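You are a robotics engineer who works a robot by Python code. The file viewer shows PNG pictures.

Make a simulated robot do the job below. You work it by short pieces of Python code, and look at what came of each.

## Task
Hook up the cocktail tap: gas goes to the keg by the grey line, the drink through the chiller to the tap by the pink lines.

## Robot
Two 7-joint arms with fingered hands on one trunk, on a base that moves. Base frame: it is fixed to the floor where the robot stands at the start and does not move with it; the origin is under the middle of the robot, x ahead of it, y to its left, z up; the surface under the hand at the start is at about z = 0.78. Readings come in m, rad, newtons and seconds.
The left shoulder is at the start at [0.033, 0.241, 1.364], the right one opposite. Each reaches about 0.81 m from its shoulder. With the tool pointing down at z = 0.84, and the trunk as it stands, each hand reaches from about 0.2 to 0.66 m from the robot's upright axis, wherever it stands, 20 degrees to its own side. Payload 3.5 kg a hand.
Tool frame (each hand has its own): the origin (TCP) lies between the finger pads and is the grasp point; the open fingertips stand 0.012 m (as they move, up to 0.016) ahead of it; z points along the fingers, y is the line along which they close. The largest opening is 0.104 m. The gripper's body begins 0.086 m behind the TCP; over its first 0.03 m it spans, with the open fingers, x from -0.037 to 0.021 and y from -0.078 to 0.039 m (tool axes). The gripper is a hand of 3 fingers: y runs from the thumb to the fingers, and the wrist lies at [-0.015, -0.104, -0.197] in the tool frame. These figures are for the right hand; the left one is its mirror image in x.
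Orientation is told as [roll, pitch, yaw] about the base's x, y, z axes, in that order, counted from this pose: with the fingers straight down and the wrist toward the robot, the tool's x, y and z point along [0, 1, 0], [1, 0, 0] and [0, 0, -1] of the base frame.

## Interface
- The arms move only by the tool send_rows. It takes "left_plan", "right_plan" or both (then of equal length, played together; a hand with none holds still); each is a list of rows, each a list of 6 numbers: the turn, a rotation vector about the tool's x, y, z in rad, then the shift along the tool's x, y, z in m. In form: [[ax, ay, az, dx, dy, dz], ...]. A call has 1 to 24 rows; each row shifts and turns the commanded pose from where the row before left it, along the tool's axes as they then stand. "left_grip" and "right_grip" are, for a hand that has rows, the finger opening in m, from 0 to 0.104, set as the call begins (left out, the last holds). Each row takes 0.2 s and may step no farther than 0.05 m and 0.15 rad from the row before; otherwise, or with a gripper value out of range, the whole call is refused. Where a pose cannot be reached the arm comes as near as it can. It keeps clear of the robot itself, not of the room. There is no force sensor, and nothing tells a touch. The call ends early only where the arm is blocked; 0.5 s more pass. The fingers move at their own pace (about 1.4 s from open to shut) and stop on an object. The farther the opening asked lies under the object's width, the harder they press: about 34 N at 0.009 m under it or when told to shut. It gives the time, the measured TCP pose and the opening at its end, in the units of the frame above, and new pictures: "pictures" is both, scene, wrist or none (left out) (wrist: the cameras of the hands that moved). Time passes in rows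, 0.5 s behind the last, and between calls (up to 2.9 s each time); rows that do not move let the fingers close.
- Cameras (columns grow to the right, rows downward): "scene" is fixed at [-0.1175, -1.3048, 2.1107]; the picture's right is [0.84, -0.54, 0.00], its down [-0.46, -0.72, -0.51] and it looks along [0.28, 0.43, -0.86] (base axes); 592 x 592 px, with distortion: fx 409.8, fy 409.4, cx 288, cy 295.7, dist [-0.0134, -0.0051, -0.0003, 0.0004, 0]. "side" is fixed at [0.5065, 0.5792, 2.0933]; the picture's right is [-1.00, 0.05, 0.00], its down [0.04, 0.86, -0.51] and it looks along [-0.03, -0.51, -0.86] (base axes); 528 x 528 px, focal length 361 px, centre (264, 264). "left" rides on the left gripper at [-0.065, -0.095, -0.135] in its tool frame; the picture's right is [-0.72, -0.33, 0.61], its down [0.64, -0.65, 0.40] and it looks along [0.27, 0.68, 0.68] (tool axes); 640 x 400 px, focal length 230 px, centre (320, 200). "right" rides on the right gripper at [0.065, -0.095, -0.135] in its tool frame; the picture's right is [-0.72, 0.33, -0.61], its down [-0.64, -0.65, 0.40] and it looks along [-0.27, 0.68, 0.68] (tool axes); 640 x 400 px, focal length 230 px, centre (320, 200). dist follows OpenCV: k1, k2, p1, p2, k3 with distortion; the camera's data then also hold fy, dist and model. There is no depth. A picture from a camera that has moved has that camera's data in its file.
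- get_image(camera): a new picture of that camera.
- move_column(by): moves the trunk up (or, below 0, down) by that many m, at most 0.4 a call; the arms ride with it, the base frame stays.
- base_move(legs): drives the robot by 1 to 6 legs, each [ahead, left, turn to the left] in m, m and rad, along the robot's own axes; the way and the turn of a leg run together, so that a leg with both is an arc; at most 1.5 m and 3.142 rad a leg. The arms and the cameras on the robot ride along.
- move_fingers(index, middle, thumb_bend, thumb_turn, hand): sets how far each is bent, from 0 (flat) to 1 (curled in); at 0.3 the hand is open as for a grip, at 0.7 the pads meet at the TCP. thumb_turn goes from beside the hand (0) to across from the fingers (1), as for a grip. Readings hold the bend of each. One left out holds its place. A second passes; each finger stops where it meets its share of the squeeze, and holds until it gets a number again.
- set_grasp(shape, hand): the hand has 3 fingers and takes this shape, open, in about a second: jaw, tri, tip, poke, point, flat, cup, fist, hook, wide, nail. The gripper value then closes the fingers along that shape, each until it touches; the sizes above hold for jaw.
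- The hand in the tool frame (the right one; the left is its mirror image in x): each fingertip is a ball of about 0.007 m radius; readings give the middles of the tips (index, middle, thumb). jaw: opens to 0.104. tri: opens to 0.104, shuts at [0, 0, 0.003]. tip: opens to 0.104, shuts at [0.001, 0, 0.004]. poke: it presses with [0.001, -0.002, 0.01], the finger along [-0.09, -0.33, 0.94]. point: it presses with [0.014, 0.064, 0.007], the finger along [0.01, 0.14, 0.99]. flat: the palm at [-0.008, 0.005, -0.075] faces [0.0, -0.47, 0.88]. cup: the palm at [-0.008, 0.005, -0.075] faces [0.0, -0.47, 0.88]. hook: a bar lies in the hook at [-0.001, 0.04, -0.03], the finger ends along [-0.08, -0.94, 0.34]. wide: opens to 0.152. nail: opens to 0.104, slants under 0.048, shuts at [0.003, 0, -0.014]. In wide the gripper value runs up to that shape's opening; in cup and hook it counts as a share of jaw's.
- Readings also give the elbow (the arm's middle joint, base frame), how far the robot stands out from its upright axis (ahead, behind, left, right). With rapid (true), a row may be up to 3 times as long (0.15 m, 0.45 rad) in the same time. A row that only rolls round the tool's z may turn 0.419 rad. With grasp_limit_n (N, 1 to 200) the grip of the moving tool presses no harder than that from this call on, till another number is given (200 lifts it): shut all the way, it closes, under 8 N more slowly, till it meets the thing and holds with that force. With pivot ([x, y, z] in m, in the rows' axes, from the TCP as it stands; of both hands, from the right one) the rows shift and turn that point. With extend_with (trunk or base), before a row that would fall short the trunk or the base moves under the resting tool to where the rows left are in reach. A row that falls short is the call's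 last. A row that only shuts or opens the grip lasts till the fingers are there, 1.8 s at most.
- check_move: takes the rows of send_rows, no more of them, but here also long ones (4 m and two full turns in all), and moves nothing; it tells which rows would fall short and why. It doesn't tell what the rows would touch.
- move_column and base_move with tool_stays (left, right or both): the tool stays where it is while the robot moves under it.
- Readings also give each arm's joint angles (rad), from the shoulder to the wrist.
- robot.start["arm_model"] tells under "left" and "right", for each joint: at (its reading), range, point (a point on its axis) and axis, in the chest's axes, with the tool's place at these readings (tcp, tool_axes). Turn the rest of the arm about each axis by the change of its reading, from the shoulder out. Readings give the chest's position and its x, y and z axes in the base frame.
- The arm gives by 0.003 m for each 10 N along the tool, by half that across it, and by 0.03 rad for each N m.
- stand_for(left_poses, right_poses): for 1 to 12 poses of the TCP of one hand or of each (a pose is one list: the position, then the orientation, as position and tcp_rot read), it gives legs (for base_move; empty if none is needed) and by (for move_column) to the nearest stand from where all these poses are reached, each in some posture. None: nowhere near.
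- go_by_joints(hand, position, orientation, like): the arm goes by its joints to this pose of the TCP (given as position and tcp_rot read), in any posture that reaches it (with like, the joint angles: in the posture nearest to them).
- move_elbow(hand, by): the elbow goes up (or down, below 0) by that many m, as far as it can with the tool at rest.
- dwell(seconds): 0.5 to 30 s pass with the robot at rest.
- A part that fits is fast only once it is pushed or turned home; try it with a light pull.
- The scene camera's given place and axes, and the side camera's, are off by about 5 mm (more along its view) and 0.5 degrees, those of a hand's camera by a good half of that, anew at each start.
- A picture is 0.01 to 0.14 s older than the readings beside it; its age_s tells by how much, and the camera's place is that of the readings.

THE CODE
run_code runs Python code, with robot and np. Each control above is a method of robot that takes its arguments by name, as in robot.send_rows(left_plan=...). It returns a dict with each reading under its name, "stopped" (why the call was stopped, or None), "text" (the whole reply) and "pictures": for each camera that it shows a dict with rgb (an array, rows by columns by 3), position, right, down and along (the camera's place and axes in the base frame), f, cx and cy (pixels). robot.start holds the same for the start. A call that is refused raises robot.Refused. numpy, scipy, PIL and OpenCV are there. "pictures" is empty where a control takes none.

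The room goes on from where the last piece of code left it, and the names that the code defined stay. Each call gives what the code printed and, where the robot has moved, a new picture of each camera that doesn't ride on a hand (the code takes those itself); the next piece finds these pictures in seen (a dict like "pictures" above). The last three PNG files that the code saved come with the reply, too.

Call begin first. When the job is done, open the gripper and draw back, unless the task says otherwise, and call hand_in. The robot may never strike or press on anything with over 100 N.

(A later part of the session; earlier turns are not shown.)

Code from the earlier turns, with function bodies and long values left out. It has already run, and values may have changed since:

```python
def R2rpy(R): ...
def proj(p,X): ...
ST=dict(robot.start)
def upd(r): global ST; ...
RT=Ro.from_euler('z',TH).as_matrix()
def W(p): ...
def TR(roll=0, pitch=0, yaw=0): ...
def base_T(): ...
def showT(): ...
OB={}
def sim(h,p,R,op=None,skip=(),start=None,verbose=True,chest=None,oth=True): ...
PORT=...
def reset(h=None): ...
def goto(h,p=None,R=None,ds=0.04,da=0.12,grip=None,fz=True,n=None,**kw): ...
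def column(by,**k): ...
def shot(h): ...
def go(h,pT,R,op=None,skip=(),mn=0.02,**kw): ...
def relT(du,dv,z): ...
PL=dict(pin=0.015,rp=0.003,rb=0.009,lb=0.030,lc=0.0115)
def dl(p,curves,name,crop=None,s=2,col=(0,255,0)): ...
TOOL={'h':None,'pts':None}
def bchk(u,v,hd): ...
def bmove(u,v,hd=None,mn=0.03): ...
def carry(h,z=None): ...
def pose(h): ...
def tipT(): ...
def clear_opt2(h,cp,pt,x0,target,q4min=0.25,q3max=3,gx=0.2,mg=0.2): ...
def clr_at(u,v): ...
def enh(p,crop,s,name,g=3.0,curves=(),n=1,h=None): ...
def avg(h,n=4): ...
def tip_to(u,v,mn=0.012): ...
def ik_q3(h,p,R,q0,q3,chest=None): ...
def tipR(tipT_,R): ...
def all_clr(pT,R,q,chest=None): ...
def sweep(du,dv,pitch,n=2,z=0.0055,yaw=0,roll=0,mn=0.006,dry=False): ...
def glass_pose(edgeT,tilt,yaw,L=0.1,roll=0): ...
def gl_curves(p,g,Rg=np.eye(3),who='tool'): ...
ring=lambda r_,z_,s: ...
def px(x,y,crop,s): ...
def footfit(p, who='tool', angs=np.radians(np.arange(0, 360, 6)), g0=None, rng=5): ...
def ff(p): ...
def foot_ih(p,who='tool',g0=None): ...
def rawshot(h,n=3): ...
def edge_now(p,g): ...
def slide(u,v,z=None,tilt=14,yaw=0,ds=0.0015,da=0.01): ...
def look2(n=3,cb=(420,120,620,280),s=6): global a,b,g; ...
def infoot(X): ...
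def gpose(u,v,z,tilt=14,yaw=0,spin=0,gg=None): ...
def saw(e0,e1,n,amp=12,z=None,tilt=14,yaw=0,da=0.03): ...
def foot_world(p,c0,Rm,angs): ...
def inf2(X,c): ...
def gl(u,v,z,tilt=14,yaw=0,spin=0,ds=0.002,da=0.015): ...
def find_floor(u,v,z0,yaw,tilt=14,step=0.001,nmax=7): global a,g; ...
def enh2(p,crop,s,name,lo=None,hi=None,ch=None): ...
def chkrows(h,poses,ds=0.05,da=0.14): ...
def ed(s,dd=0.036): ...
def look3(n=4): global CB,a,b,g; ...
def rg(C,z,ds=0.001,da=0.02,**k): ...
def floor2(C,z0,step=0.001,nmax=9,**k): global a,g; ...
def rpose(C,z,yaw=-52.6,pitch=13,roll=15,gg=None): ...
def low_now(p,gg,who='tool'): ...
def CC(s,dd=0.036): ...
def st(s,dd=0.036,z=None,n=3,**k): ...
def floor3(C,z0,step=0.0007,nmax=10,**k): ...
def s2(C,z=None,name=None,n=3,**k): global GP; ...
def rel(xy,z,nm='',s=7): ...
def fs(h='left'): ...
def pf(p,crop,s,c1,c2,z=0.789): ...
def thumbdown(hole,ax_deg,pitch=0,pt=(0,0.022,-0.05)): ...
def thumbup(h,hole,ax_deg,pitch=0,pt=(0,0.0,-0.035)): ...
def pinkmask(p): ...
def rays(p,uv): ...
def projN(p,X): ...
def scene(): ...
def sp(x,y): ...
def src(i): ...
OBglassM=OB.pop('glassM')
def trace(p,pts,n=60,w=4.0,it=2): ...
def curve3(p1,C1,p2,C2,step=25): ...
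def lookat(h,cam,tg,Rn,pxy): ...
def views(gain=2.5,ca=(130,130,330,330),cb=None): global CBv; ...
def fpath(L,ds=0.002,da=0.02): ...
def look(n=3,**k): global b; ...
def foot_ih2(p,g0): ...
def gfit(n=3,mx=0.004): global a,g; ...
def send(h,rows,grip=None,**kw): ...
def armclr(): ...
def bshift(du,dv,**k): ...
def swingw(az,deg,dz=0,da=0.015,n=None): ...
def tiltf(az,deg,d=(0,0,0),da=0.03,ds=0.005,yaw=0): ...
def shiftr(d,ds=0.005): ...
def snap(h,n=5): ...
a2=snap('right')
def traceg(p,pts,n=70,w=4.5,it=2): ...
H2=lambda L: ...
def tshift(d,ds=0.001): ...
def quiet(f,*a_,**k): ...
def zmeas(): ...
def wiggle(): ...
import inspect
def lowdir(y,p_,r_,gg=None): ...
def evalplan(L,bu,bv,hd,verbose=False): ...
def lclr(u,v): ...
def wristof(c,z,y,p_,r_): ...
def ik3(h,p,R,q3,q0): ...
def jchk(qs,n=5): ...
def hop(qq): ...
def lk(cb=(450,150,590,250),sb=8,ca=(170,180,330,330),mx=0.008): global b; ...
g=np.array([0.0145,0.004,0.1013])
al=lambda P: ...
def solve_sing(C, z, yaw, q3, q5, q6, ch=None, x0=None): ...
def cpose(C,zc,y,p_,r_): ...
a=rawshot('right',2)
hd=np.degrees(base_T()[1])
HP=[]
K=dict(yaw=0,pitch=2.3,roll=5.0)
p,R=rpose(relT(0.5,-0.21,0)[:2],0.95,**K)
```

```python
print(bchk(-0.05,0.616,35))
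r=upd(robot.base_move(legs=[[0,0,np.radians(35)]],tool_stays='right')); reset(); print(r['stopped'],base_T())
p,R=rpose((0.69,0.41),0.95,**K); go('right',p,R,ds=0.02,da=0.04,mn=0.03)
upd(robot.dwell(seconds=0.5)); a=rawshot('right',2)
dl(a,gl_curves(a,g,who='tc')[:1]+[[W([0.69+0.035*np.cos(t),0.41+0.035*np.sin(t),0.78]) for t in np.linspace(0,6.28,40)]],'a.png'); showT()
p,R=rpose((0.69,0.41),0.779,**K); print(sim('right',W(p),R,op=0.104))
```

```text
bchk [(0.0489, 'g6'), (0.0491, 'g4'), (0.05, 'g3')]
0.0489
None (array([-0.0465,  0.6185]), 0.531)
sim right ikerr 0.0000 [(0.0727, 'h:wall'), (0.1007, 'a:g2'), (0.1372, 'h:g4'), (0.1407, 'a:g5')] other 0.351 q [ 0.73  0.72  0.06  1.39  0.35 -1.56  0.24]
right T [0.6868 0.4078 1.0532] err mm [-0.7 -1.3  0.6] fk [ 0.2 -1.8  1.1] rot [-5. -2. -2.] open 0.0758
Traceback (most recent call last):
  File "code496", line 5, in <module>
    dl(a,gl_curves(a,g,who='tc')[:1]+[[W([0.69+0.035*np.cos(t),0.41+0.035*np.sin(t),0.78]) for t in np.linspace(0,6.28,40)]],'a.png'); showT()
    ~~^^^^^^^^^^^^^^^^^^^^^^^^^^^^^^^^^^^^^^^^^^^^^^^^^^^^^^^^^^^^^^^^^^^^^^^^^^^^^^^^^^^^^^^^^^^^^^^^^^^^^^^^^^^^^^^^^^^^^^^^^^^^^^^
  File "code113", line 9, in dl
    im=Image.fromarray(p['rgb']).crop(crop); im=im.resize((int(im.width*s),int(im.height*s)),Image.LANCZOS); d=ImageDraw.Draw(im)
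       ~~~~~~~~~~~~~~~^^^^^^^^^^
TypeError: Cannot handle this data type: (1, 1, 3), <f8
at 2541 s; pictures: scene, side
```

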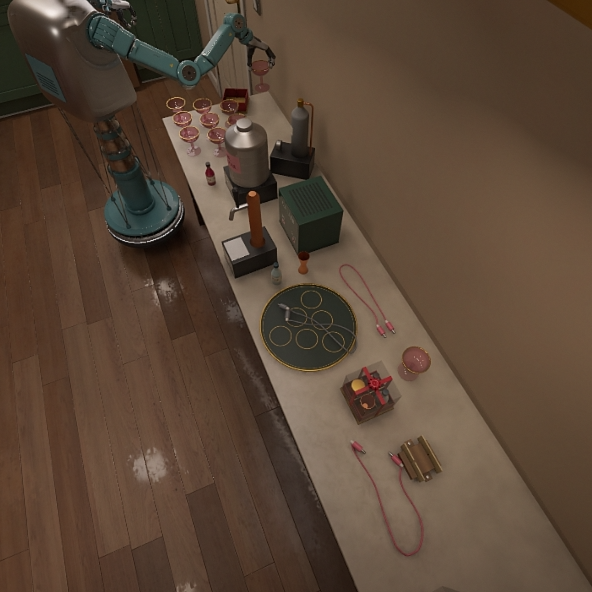

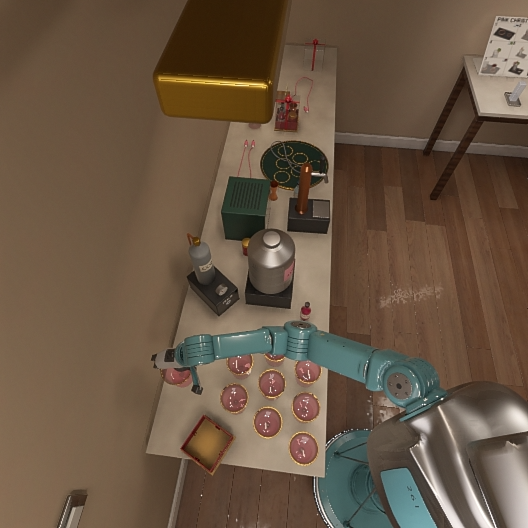

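```python
p,R=rpose((0.69,0.41),0.779,**K); print(sim('right',W(p),R,op=0.104))
p,R=rpose((0.69,0.41),0.80,**K); go('right',p,R,ds=0.012,da=0.04,mn=0.015,fz=False)
upd(robot.dwell(seconds=0.5)); gfit(3,0.008); print(g,low_now(a,g))
enh(a,(100,100,400,380),3.5,'a.png',g=1.2,curves=gl_curves(a,g,who='tc')[:1]); showT()
```

```text
sim right ikerr 0.0000 [(0.045, 'h:g4'), (0.0656, 'h:wall'), (0.0764, 'h:g0'), (0.1026, 'a:g4')] other 0.351 q [ 0.53  0.69 -0.11  1.12  0.37 -1.07  0.37]
(np.float64(1.060601577537295e-05), 0.045, 0.35098359521525263, array([ 0.5335,  0.6877, -0.1148,  1.1201,  0.372 , -1.0682,  0.3706]))
sim right ikerr 0.0000 [(0.0575, 'h:g4'), (0.0727, 'h:wall'), (0.0858, 'h:g0'), (0.1225, 'a:g4')] other 0.351 q [ 0.54  0.71 -0.1   1.18  0.39 -1.13  0.37]
right T [0.6899 0.4096 0.9017] err mm [ 2.5  0.6 -0.9] fk [ 3.8 -0.7  0.2] rot [-4. -3. -3.] open 0.078
[0.0087 0.0079 0.1013] [  0.6949   0.4088   0.7991   1.7725 171.325 ]
left T [0.2314 1.0359 1.0426] rpy [  0.1 -12.   24.9] open 0.0151 q [0.442, 0.768, -0.476, 2.354, 0.391, -1.48, 0.747] elb [-0.139   1.0771  1.09  ]
right T [0.6898 0.4096 0.902 ] rpy [-5.2  2.1 -0.3] open 0.078 q [0.553, 0.703, -0.105, 1.159, 0.375, -1.126, 0.367] elb [0.328  0.3349 1.0991]
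base (array([-0.0465,  0.6185]), 0.531) chest [-0.0254  0.6325  1.2935] t 2544.4
at 2544 s; pictures: scene, side, a.png
```

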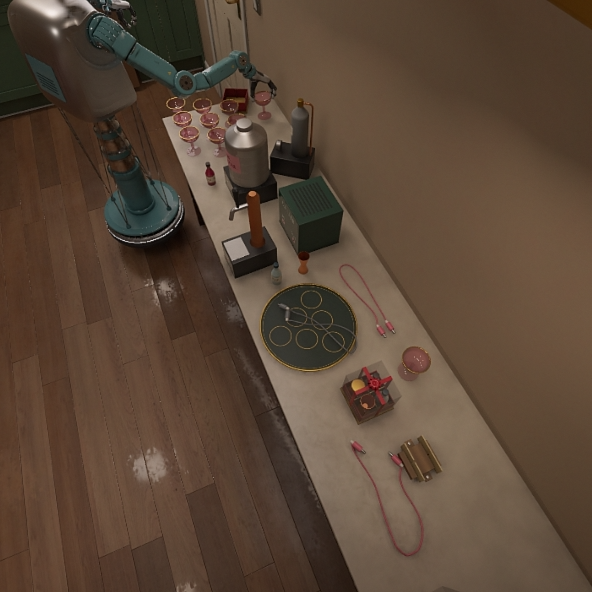

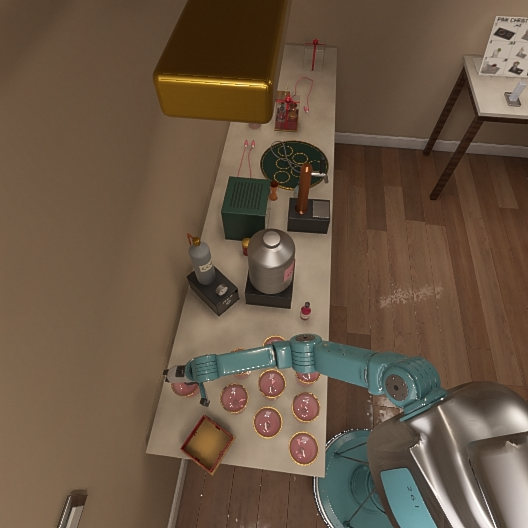

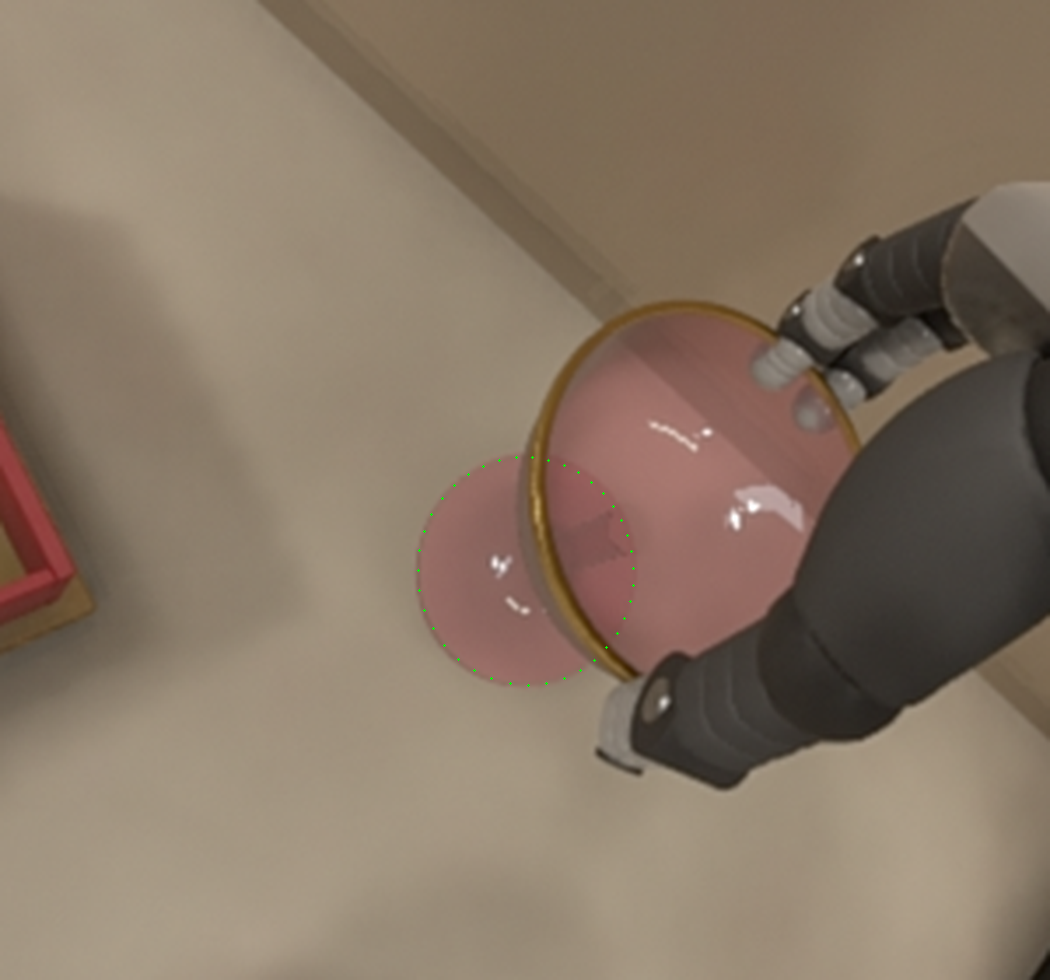

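```python
K=dict(yaw=0,pitch=3.7,roll=4.9); GP=(0.692,0.41)
p,R=rpose(GP,0.784,**K); goto('right',W(p),R,ds=0.002,da=0.01,fz=False)
p,R=rpose(GP,0.7785,**K); goto('right',W(p),R,ds=0.001,fz=False)
gfit(2,0.008); print(g,low_now(a,g))
send('right',[[0]*6]*3,grip=0.09); send('right',[[0]*6]*3,grip=0.104); print(ST['right_opening'])
goto('right',W(p+[0,0,0.04]),R,ds=0.008); goto('right',W(p+[0,0,0.14]),TR(0,0,0),ds=0.02)
TOOL_glass=dict(TOOL); TOOL['pts']=None
print(OBglassM); OB['glassP']=(OBglassM[0],np.array([GP[0],GP[1],OBglassM[1][2]]),*OBglassM[2:])
a=shot('right'); dl(a,[[W([GP[0]+r_*np.cos(t),GP[1]+r_*np.sin(t),z_]) for t in np.linspace(0,6.28,40)] for r_,z_ in ((0.035,0.78),(0.0445,0.885))],'a.png')
```

```text
right T [0.6908 0.4131 0.8859] err mm [ 0.1  3.1 -0.2] fk [2.1 1.2 0.9] rot [ 4. -3. -1.] open 0.0753
right T [0.6927 0.4097 0.8819] err mm [ 2.  -0.3  1.3] fk [2.8 0.2 2.4] rot [ 4. -3. -1.] open 0.0767
[0.0091 0.0073 0.1013] [  0.6939   0.4109   0.7799   0.4331 -92.2028]
0.1037
right T [0.6941 0.4103 0.9222] err mm [3.4 0.3 1.6] fk [ 3.3 -0.1  2.4] rot [ 6. -4. -3.] open 0.1037
right T [0.6926 0.4111 1.0211] err mm [1.9 1.1 0.5] fk [3.5 1.5 2. ] rot [ 1. -1.  1.] open 0.1037
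('c', array([ 0.3965, -0.2132,  0.8335]), 0.046, 0.05349999999999999)
at 2554 s; pictures: scene, side, a.png
```

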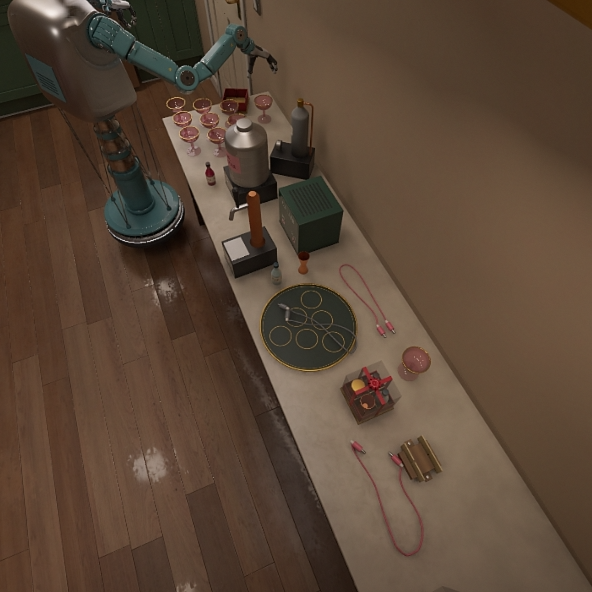

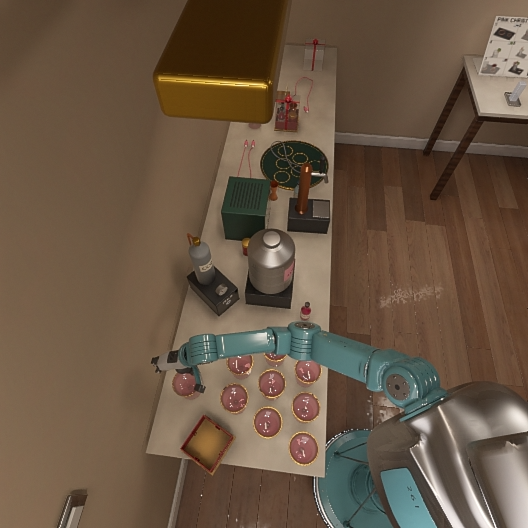

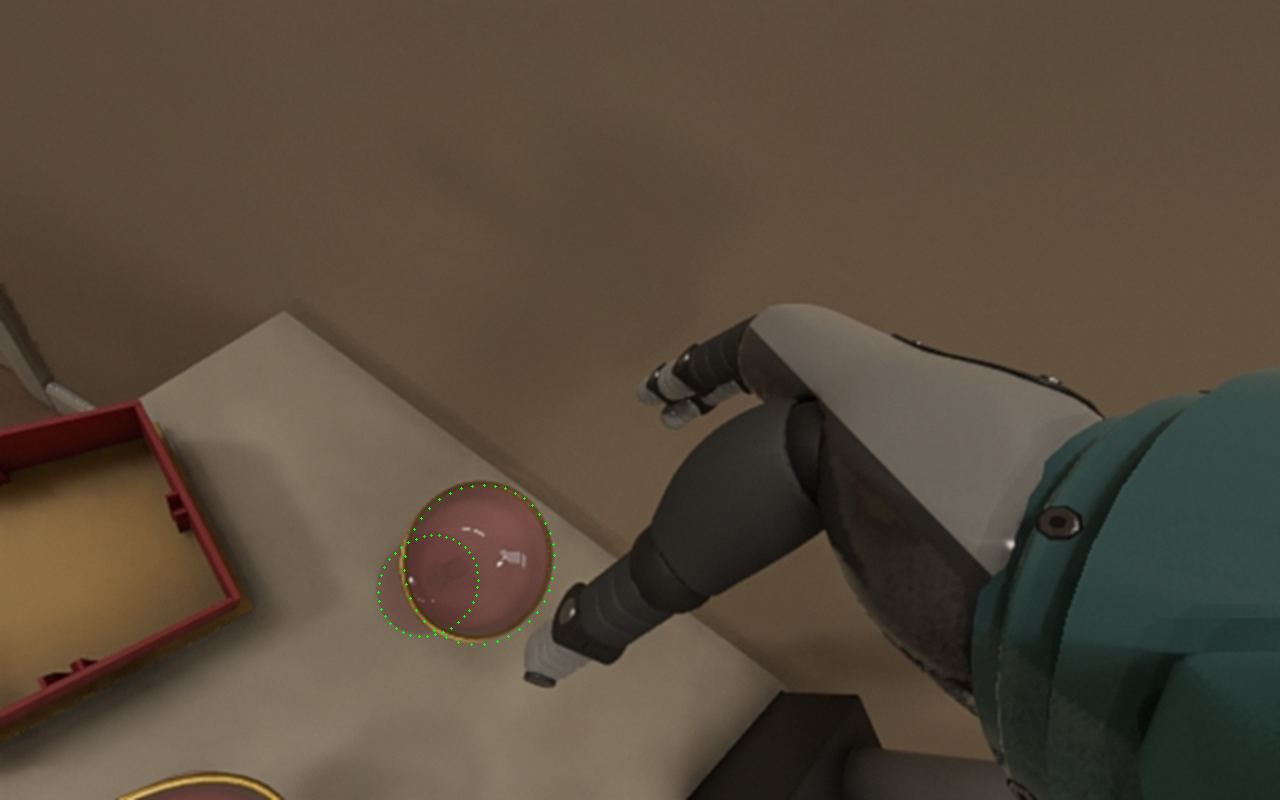

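```python
GP=(0.693,0.412)
go('right',np.array([0.45,0.47,1.06]),TR(0,-10,20),mn=0.03)
bmove(-0.42,0.55,None,mn=0.04)
bmove(-0.42,0.55,0,mn=0.04)
carry('right'); carry('left')
bmove(-0.42,-0.70,None,mn=0.05)
showT()
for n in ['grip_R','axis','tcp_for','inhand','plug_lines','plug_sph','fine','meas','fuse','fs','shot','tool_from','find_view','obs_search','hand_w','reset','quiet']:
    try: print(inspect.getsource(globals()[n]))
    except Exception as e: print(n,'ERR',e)
print(PL,PORT)
```

```text
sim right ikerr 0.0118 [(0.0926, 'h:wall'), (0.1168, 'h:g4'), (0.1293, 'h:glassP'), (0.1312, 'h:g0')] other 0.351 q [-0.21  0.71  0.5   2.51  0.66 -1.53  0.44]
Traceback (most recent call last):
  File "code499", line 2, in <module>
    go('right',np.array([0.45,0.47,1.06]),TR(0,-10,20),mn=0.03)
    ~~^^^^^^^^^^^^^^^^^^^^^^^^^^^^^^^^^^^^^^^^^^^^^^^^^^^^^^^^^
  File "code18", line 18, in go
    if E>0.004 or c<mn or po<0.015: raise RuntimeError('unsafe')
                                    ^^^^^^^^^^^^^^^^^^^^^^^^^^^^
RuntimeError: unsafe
at 2554 s; pictures: none, as the robot has not moved
```

```python
go('right',np.array([0.62,0.43,1.06]),TR(0,-10,5),mn=0.03)
bmove(-0.45,0.60,None,mn=0.04)
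bmove(-0.45,0.60,0,mn=0.04)
carry('right'); carry('left')
bmove(-0.42,-0.70,None,mn=0.05)
showT()
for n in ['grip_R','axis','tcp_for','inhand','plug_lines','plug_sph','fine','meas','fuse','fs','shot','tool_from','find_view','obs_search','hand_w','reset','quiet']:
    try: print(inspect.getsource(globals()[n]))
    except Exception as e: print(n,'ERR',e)
print(PL,PORT)
```

```text
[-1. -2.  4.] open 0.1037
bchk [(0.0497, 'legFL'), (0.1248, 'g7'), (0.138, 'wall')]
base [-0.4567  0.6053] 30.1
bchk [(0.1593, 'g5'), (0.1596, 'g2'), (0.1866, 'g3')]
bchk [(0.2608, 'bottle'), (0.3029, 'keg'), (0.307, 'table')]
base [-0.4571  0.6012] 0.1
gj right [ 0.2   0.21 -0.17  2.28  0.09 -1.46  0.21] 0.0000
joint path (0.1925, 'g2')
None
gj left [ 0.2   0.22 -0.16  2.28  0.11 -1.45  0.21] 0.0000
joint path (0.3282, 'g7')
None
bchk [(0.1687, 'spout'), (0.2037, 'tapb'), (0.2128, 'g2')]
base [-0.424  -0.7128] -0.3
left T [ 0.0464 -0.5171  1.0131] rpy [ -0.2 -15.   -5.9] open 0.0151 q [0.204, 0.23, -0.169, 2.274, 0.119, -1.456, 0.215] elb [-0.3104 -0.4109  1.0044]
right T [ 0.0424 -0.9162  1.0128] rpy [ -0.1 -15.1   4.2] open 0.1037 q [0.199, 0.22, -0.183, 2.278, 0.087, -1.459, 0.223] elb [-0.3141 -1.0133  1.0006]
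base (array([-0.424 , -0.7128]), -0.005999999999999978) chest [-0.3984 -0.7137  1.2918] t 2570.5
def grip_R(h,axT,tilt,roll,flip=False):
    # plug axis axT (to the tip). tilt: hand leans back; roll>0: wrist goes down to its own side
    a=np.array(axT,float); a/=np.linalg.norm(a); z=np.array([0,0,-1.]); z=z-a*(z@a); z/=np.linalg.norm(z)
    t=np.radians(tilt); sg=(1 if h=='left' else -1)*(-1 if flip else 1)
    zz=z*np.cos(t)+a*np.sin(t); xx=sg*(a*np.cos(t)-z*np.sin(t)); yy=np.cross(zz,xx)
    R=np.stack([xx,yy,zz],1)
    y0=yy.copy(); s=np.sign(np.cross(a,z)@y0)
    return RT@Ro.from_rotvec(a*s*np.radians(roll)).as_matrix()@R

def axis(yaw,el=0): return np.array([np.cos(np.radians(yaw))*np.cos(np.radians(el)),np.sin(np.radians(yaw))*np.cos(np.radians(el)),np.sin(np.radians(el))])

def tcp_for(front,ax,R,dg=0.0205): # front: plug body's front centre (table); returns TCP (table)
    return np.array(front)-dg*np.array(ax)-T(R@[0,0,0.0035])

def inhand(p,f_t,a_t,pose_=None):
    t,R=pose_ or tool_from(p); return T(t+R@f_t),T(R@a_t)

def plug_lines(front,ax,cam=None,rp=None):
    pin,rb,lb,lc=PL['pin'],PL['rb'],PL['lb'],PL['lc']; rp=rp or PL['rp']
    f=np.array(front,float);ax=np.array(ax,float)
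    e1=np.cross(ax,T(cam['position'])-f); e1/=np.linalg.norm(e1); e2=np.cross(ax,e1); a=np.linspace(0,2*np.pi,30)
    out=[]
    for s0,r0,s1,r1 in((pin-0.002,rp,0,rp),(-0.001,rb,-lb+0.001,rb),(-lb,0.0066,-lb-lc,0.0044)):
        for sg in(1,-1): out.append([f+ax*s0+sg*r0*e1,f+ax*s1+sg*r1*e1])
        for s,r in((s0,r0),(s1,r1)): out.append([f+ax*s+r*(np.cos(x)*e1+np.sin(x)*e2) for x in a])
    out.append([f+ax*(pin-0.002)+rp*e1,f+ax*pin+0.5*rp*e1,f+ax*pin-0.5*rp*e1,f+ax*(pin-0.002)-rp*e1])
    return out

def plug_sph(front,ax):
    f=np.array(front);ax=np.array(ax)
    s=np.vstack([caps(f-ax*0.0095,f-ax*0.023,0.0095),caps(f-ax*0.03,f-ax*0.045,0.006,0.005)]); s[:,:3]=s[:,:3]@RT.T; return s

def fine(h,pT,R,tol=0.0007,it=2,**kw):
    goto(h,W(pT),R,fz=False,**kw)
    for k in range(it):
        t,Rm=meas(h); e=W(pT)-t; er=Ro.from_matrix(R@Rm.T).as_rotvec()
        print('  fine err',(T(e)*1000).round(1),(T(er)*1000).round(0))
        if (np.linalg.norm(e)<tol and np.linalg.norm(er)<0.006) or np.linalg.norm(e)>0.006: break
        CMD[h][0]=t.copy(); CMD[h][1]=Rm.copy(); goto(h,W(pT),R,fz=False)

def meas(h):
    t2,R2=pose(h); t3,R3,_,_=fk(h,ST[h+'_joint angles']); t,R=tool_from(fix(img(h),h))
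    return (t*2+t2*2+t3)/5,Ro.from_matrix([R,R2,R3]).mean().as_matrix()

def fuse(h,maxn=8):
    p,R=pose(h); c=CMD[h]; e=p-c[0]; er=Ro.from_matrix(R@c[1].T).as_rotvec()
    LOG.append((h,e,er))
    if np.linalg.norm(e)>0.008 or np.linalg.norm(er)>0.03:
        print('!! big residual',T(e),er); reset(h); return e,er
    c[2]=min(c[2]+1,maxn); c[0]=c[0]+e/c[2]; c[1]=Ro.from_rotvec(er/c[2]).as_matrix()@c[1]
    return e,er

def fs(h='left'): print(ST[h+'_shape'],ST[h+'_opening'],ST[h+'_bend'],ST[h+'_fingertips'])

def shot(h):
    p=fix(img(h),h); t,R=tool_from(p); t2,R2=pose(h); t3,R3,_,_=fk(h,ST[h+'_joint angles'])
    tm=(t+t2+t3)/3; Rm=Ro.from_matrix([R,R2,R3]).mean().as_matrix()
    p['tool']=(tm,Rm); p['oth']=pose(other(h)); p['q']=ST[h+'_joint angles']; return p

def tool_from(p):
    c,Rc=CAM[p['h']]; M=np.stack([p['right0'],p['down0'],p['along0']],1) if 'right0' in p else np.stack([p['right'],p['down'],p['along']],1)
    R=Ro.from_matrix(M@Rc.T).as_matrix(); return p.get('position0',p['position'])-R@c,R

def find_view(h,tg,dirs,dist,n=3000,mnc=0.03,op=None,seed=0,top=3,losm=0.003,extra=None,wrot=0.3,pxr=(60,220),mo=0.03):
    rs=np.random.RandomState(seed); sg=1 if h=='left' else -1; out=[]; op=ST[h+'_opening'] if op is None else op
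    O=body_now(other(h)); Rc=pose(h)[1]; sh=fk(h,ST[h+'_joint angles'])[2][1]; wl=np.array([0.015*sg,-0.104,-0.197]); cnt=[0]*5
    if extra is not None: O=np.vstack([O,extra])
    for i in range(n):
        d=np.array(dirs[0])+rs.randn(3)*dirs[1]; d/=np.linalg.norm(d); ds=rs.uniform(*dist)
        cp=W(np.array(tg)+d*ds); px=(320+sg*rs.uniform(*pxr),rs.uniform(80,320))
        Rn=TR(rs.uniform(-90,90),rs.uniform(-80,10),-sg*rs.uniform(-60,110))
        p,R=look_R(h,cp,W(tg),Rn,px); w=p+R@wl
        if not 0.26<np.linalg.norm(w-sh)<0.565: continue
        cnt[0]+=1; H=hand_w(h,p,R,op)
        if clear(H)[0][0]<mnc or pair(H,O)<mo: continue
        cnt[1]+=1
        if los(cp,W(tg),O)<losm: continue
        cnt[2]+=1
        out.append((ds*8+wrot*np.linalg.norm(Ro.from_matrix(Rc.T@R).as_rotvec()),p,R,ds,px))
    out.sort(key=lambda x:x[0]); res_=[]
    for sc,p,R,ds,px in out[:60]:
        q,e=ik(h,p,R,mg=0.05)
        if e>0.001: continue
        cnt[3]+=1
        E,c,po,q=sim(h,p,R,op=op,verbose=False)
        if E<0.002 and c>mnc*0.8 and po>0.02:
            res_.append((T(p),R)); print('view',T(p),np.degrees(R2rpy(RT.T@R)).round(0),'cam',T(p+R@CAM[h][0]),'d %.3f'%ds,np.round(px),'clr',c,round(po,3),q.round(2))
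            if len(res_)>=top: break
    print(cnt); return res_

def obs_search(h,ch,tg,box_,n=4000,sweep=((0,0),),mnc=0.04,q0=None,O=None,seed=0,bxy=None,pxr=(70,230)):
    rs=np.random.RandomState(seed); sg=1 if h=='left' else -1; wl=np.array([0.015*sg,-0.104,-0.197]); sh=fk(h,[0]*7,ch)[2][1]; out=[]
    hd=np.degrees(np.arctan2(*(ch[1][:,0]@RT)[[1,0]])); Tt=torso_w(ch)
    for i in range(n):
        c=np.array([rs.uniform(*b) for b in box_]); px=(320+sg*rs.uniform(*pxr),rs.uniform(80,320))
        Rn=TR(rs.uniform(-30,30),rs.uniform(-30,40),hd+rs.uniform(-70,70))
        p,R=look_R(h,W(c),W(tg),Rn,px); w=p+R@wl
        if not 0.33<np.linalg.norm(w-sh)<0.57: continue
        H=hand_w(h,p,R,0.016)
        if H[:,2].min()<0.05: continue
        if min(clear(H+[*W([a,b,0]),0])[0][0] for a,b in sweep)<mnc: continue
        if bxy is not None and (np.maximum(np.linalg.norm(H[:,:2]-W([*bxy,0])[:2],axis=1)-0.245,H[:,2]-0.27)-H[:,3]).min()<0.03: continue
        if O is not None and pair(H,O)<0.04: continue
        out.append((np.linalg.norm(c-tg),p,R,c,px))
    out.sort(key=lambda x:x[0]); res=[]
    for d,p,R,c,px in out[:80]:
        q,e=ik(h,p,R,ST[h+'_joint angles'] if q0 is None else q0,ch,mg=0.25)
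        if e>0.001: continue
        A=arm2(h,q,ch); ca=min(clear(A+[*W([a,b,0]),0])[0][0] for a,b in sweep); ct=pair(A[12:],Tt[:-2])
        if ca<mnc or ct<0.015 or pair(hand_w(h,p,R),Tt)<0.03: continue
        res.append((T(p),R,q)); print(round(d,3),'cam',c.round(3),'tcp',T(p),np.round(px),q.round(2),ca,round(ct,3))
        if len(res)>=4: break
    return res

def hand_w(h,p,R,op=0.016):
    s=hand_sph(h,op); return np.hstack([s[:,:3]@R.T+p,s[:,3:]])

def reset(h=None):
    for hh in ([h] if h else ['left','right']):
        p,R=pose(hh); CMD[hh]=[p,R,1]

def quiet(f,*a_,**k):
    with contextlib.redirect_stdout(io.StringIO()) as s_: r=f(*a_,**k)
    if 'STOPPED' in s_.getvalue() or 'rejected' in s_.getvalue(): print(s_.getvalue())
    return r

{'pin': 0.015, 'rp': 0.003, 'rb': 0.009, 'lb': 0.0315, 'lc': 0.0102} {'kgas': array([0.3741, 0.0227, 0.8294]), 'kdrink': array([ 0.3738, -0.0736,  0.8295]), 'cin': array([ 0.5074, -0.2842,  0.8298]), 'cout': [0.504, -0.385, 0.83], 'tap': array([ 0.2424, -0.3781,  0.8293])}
at 2570 s; pictures: scene, side
```

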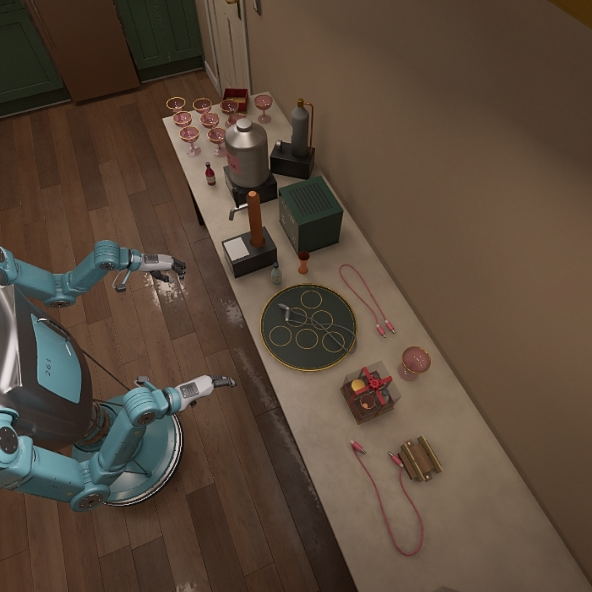

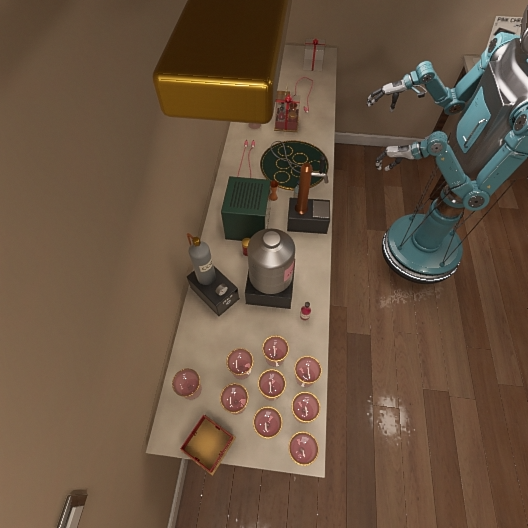

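```python
go('left',relT(0.42,0.14,1.08),TR(0,-15,-10),op=0.03); go('right',relT(0.42,-0.18,1.05),TR(0,-15,10),op=0.03)
bmove(-0.13,-0.72,0,mn=0.04)
tg=(0.345,-0.665,0.797)
pL,RL=lookat('left',(0.24,-0.56,1.02),tg,TR(0,-10,-15),(420,230)); print(pL,np.degrees(R2rpy(RT.T@RL)))
pR,RR_=lookat('right',(0.26,-0.80,1.02),tg,TR(0,-10,0),(190,200)); print(pR,np.degrees(R2rpy(RT.T@RR_)))
sim('left',W(pL),RL); sim('right',W(pR),RR_)
```

```text
sim left ikerr 0.0000 [(0.237, 'h:spout'), (0.2618, 'h:tapb'), (0.2976, 'h:table'), (0.3197, 'a:spout')] other 0.203 q [ 0.33  0.13 -0.34  2.5   0.03 -1.81  0.25]
left T [ 0.0002 -0.578   1.0818] err mm [ 3.3 -2.7  1.8] fk [ 2.  -1.3  0.7] rot [ 3.  2. -2.] open 0.0288
sim right ikerr 0.0000 [(0.3002, 'h:table'), (0.3332, 'h:tray'), (0.334, 'h:apron'), (0.3605, 'a:t2')] other 0.182 q [ 0.2   0.23 -0.2   2.49  0.16 -1.64  0.21]
right T [-0.0052 -0.8973  1.0496] err mm [-0.3 -1.8 -0.4] fk [-1.3 -1.2 -0.5] rot [ 0.  3. -2.] open 0.0553
bchk [(0.1331, 'spout'), (0.1669, 'tower'), (0.1687, 'gift')]
base [-0.1385 -0.7228] -0.9
[ 0.3526 -0.5789  0.8843] [-15.4711  -6.4985 -23.0245]
[ 0.3533 -0.7953  0.8692] [19.1152  1.229  13.5205]
sim left ikerr 0.0000 [(0.0286, 'a:spout'), (0.0318, 'h:spout'), (0.0527, 'h:sbottle'), (0.0686, 'a:tower')] other 0.193 q [ 0.27  0.32 -0.25  1.71  0.69 -1.09 -0.06]
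sim right ikerr 0.0000 [(0.0593, 'h:tray'), (0.0743, 'h:table'), (0.0973, 'h:apron'), (0.132, 'h:gift')] other 0.173 q [ 0.32  0.03 -0.27  1.6   0.36 -1.2   0.13]
at 2575 s; pictures: scene, side
```

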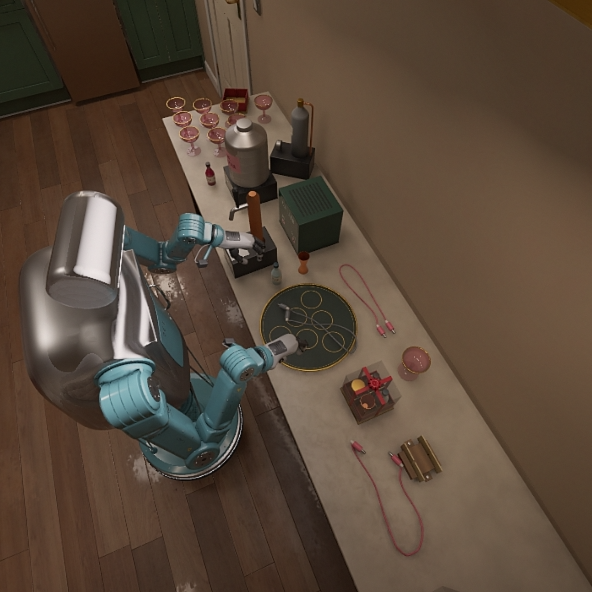

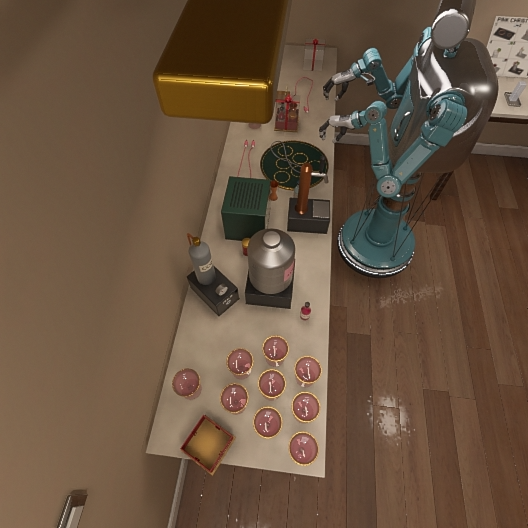

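```python
go('right',pR,RR_); a1=snap('right',4)
pR2,RR2=lookat('right',(0.40,-0.76,1.0),tg,TR(0,-5,35),(170,220)); print(pR2,np.degrees(R2rpy(RT.T@RR2)))
go('right',pR2,RR2); a2=snap('right',4)
def zoomat(p,X,w=50,s=10,name='a.png',gain=1.6,curves=()):
    c=proj(p,W(np.array(X))); cr=(int(c[0])-w,int(c[1])-w,int(c[0])+w,int(c[1])+w); enh(p,cr,s,name,g=gain,curves=curves); print(name,cr,s); return cr
c1=zoomat(a1,tg,55,9,'a.png'); c2=zoomat(a2,tg,55,9,'b.png')
```

```text
sim right ikerr 0.0000 [(0.0593, 'h:tray'), (0.0743, 'h:table'), (0.0973, 'h:apron'), (0.132, 'h:gift')] other 0.173 q [ 0.32  0.03 -0.27  1.6   0.36 -1.2   0.13]
right T [ 0.3537 -0.7981  0.8698] err mm [ 0.5 -2.8  0.6] fk [ 1.1 -2.5 -0.1] rot [-5. -1.  0.] open 0.0303
18 right [ 0.2575 -0.8041  1.0258]
[ 0.4476 -0.7235  0.833 ] [21.3013 13.0195 48.5561]
sim right ikerr 0.0434 [(0.0184, 'h:tray'), (0.0334, 'h:table'), (0.0564, 'h:apron'), (0.1079, 'a:gift')] other 0.166 q [ 1.11 -0.19 -0.48  0.2   0.89 -0.97 -0.63]
Traceback (most recent call last):
  File "code502", line 3, in <module>
    go('right',pR2,RR2); a2=snap('right',4)
    ~~^^^^^^^^^^^^^^^^^
  File "code18", line 18, in go
    if E>0.004 or c<mn or po<0.015: raise RuntimeError('unsafe')
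                                    ^^^^^^^^^^^^^^^^^^^^^^^^^^^^
RuntimeError: unsafe
at 2577 s; pictures: scene, side
```

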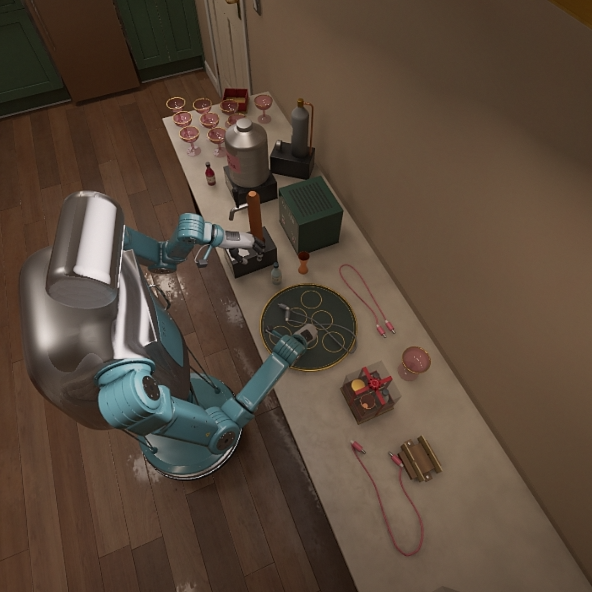

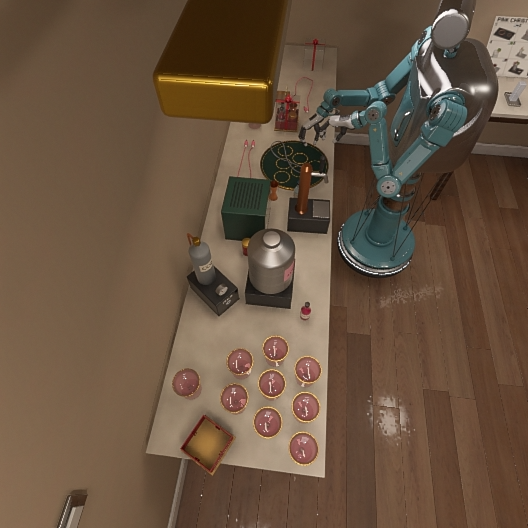

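```python
go('right',np.array([0.47,-0.77,0.875]),TR(10,3,22)); a2=snap('right',4); b=snap('left',4)
def zoomat(p,X,w=50,s=10,name='a.png',gain=1.6,curves=()):
    c=proj(p,W(np.array(X))); cr=(int(c[0])-w,int(c[1])-w,int(c[0])+w,int(c[1])+w); enh(p,cr,s,name,g=gain,curves=curves); print(name,cr,s); return cr
c1=zoomat(a1,tg,55,9,'a.png'); c2=zoomat(a2,tg,55,9,'b.png'); c3=zoomat(b,tg,45,11,'c.png')
```

```text
sim right ikerr 0.0001 [(0.0622, 'h:tray'), (0.0772, 'h:table'), (0.1002, 'h:apron'), (0.1185, 'a:gift')] other 0.154 q [ 0.88 -0.01 -0.55  0.83  0.55 -0.97  0.02]
right T [ 0.4712 -0.7699  0.8758] err mm [1.2 0.1 0.8] fk [1.5 1.  0.1] rot [ 3. -1. -3.] open 0.0303
19 right [ 0.3734 -0.7651  1.0293]
20 left [ 0.1475 -0.6266  1.1907]
a.png (131, 145, 241, 255) 9
b.png (1, 209, 111, 319) 9
c.png (425, 226, 515, 316) 11
at 2579 s; pictures: scene, side, a.png, b.png, c.png
```

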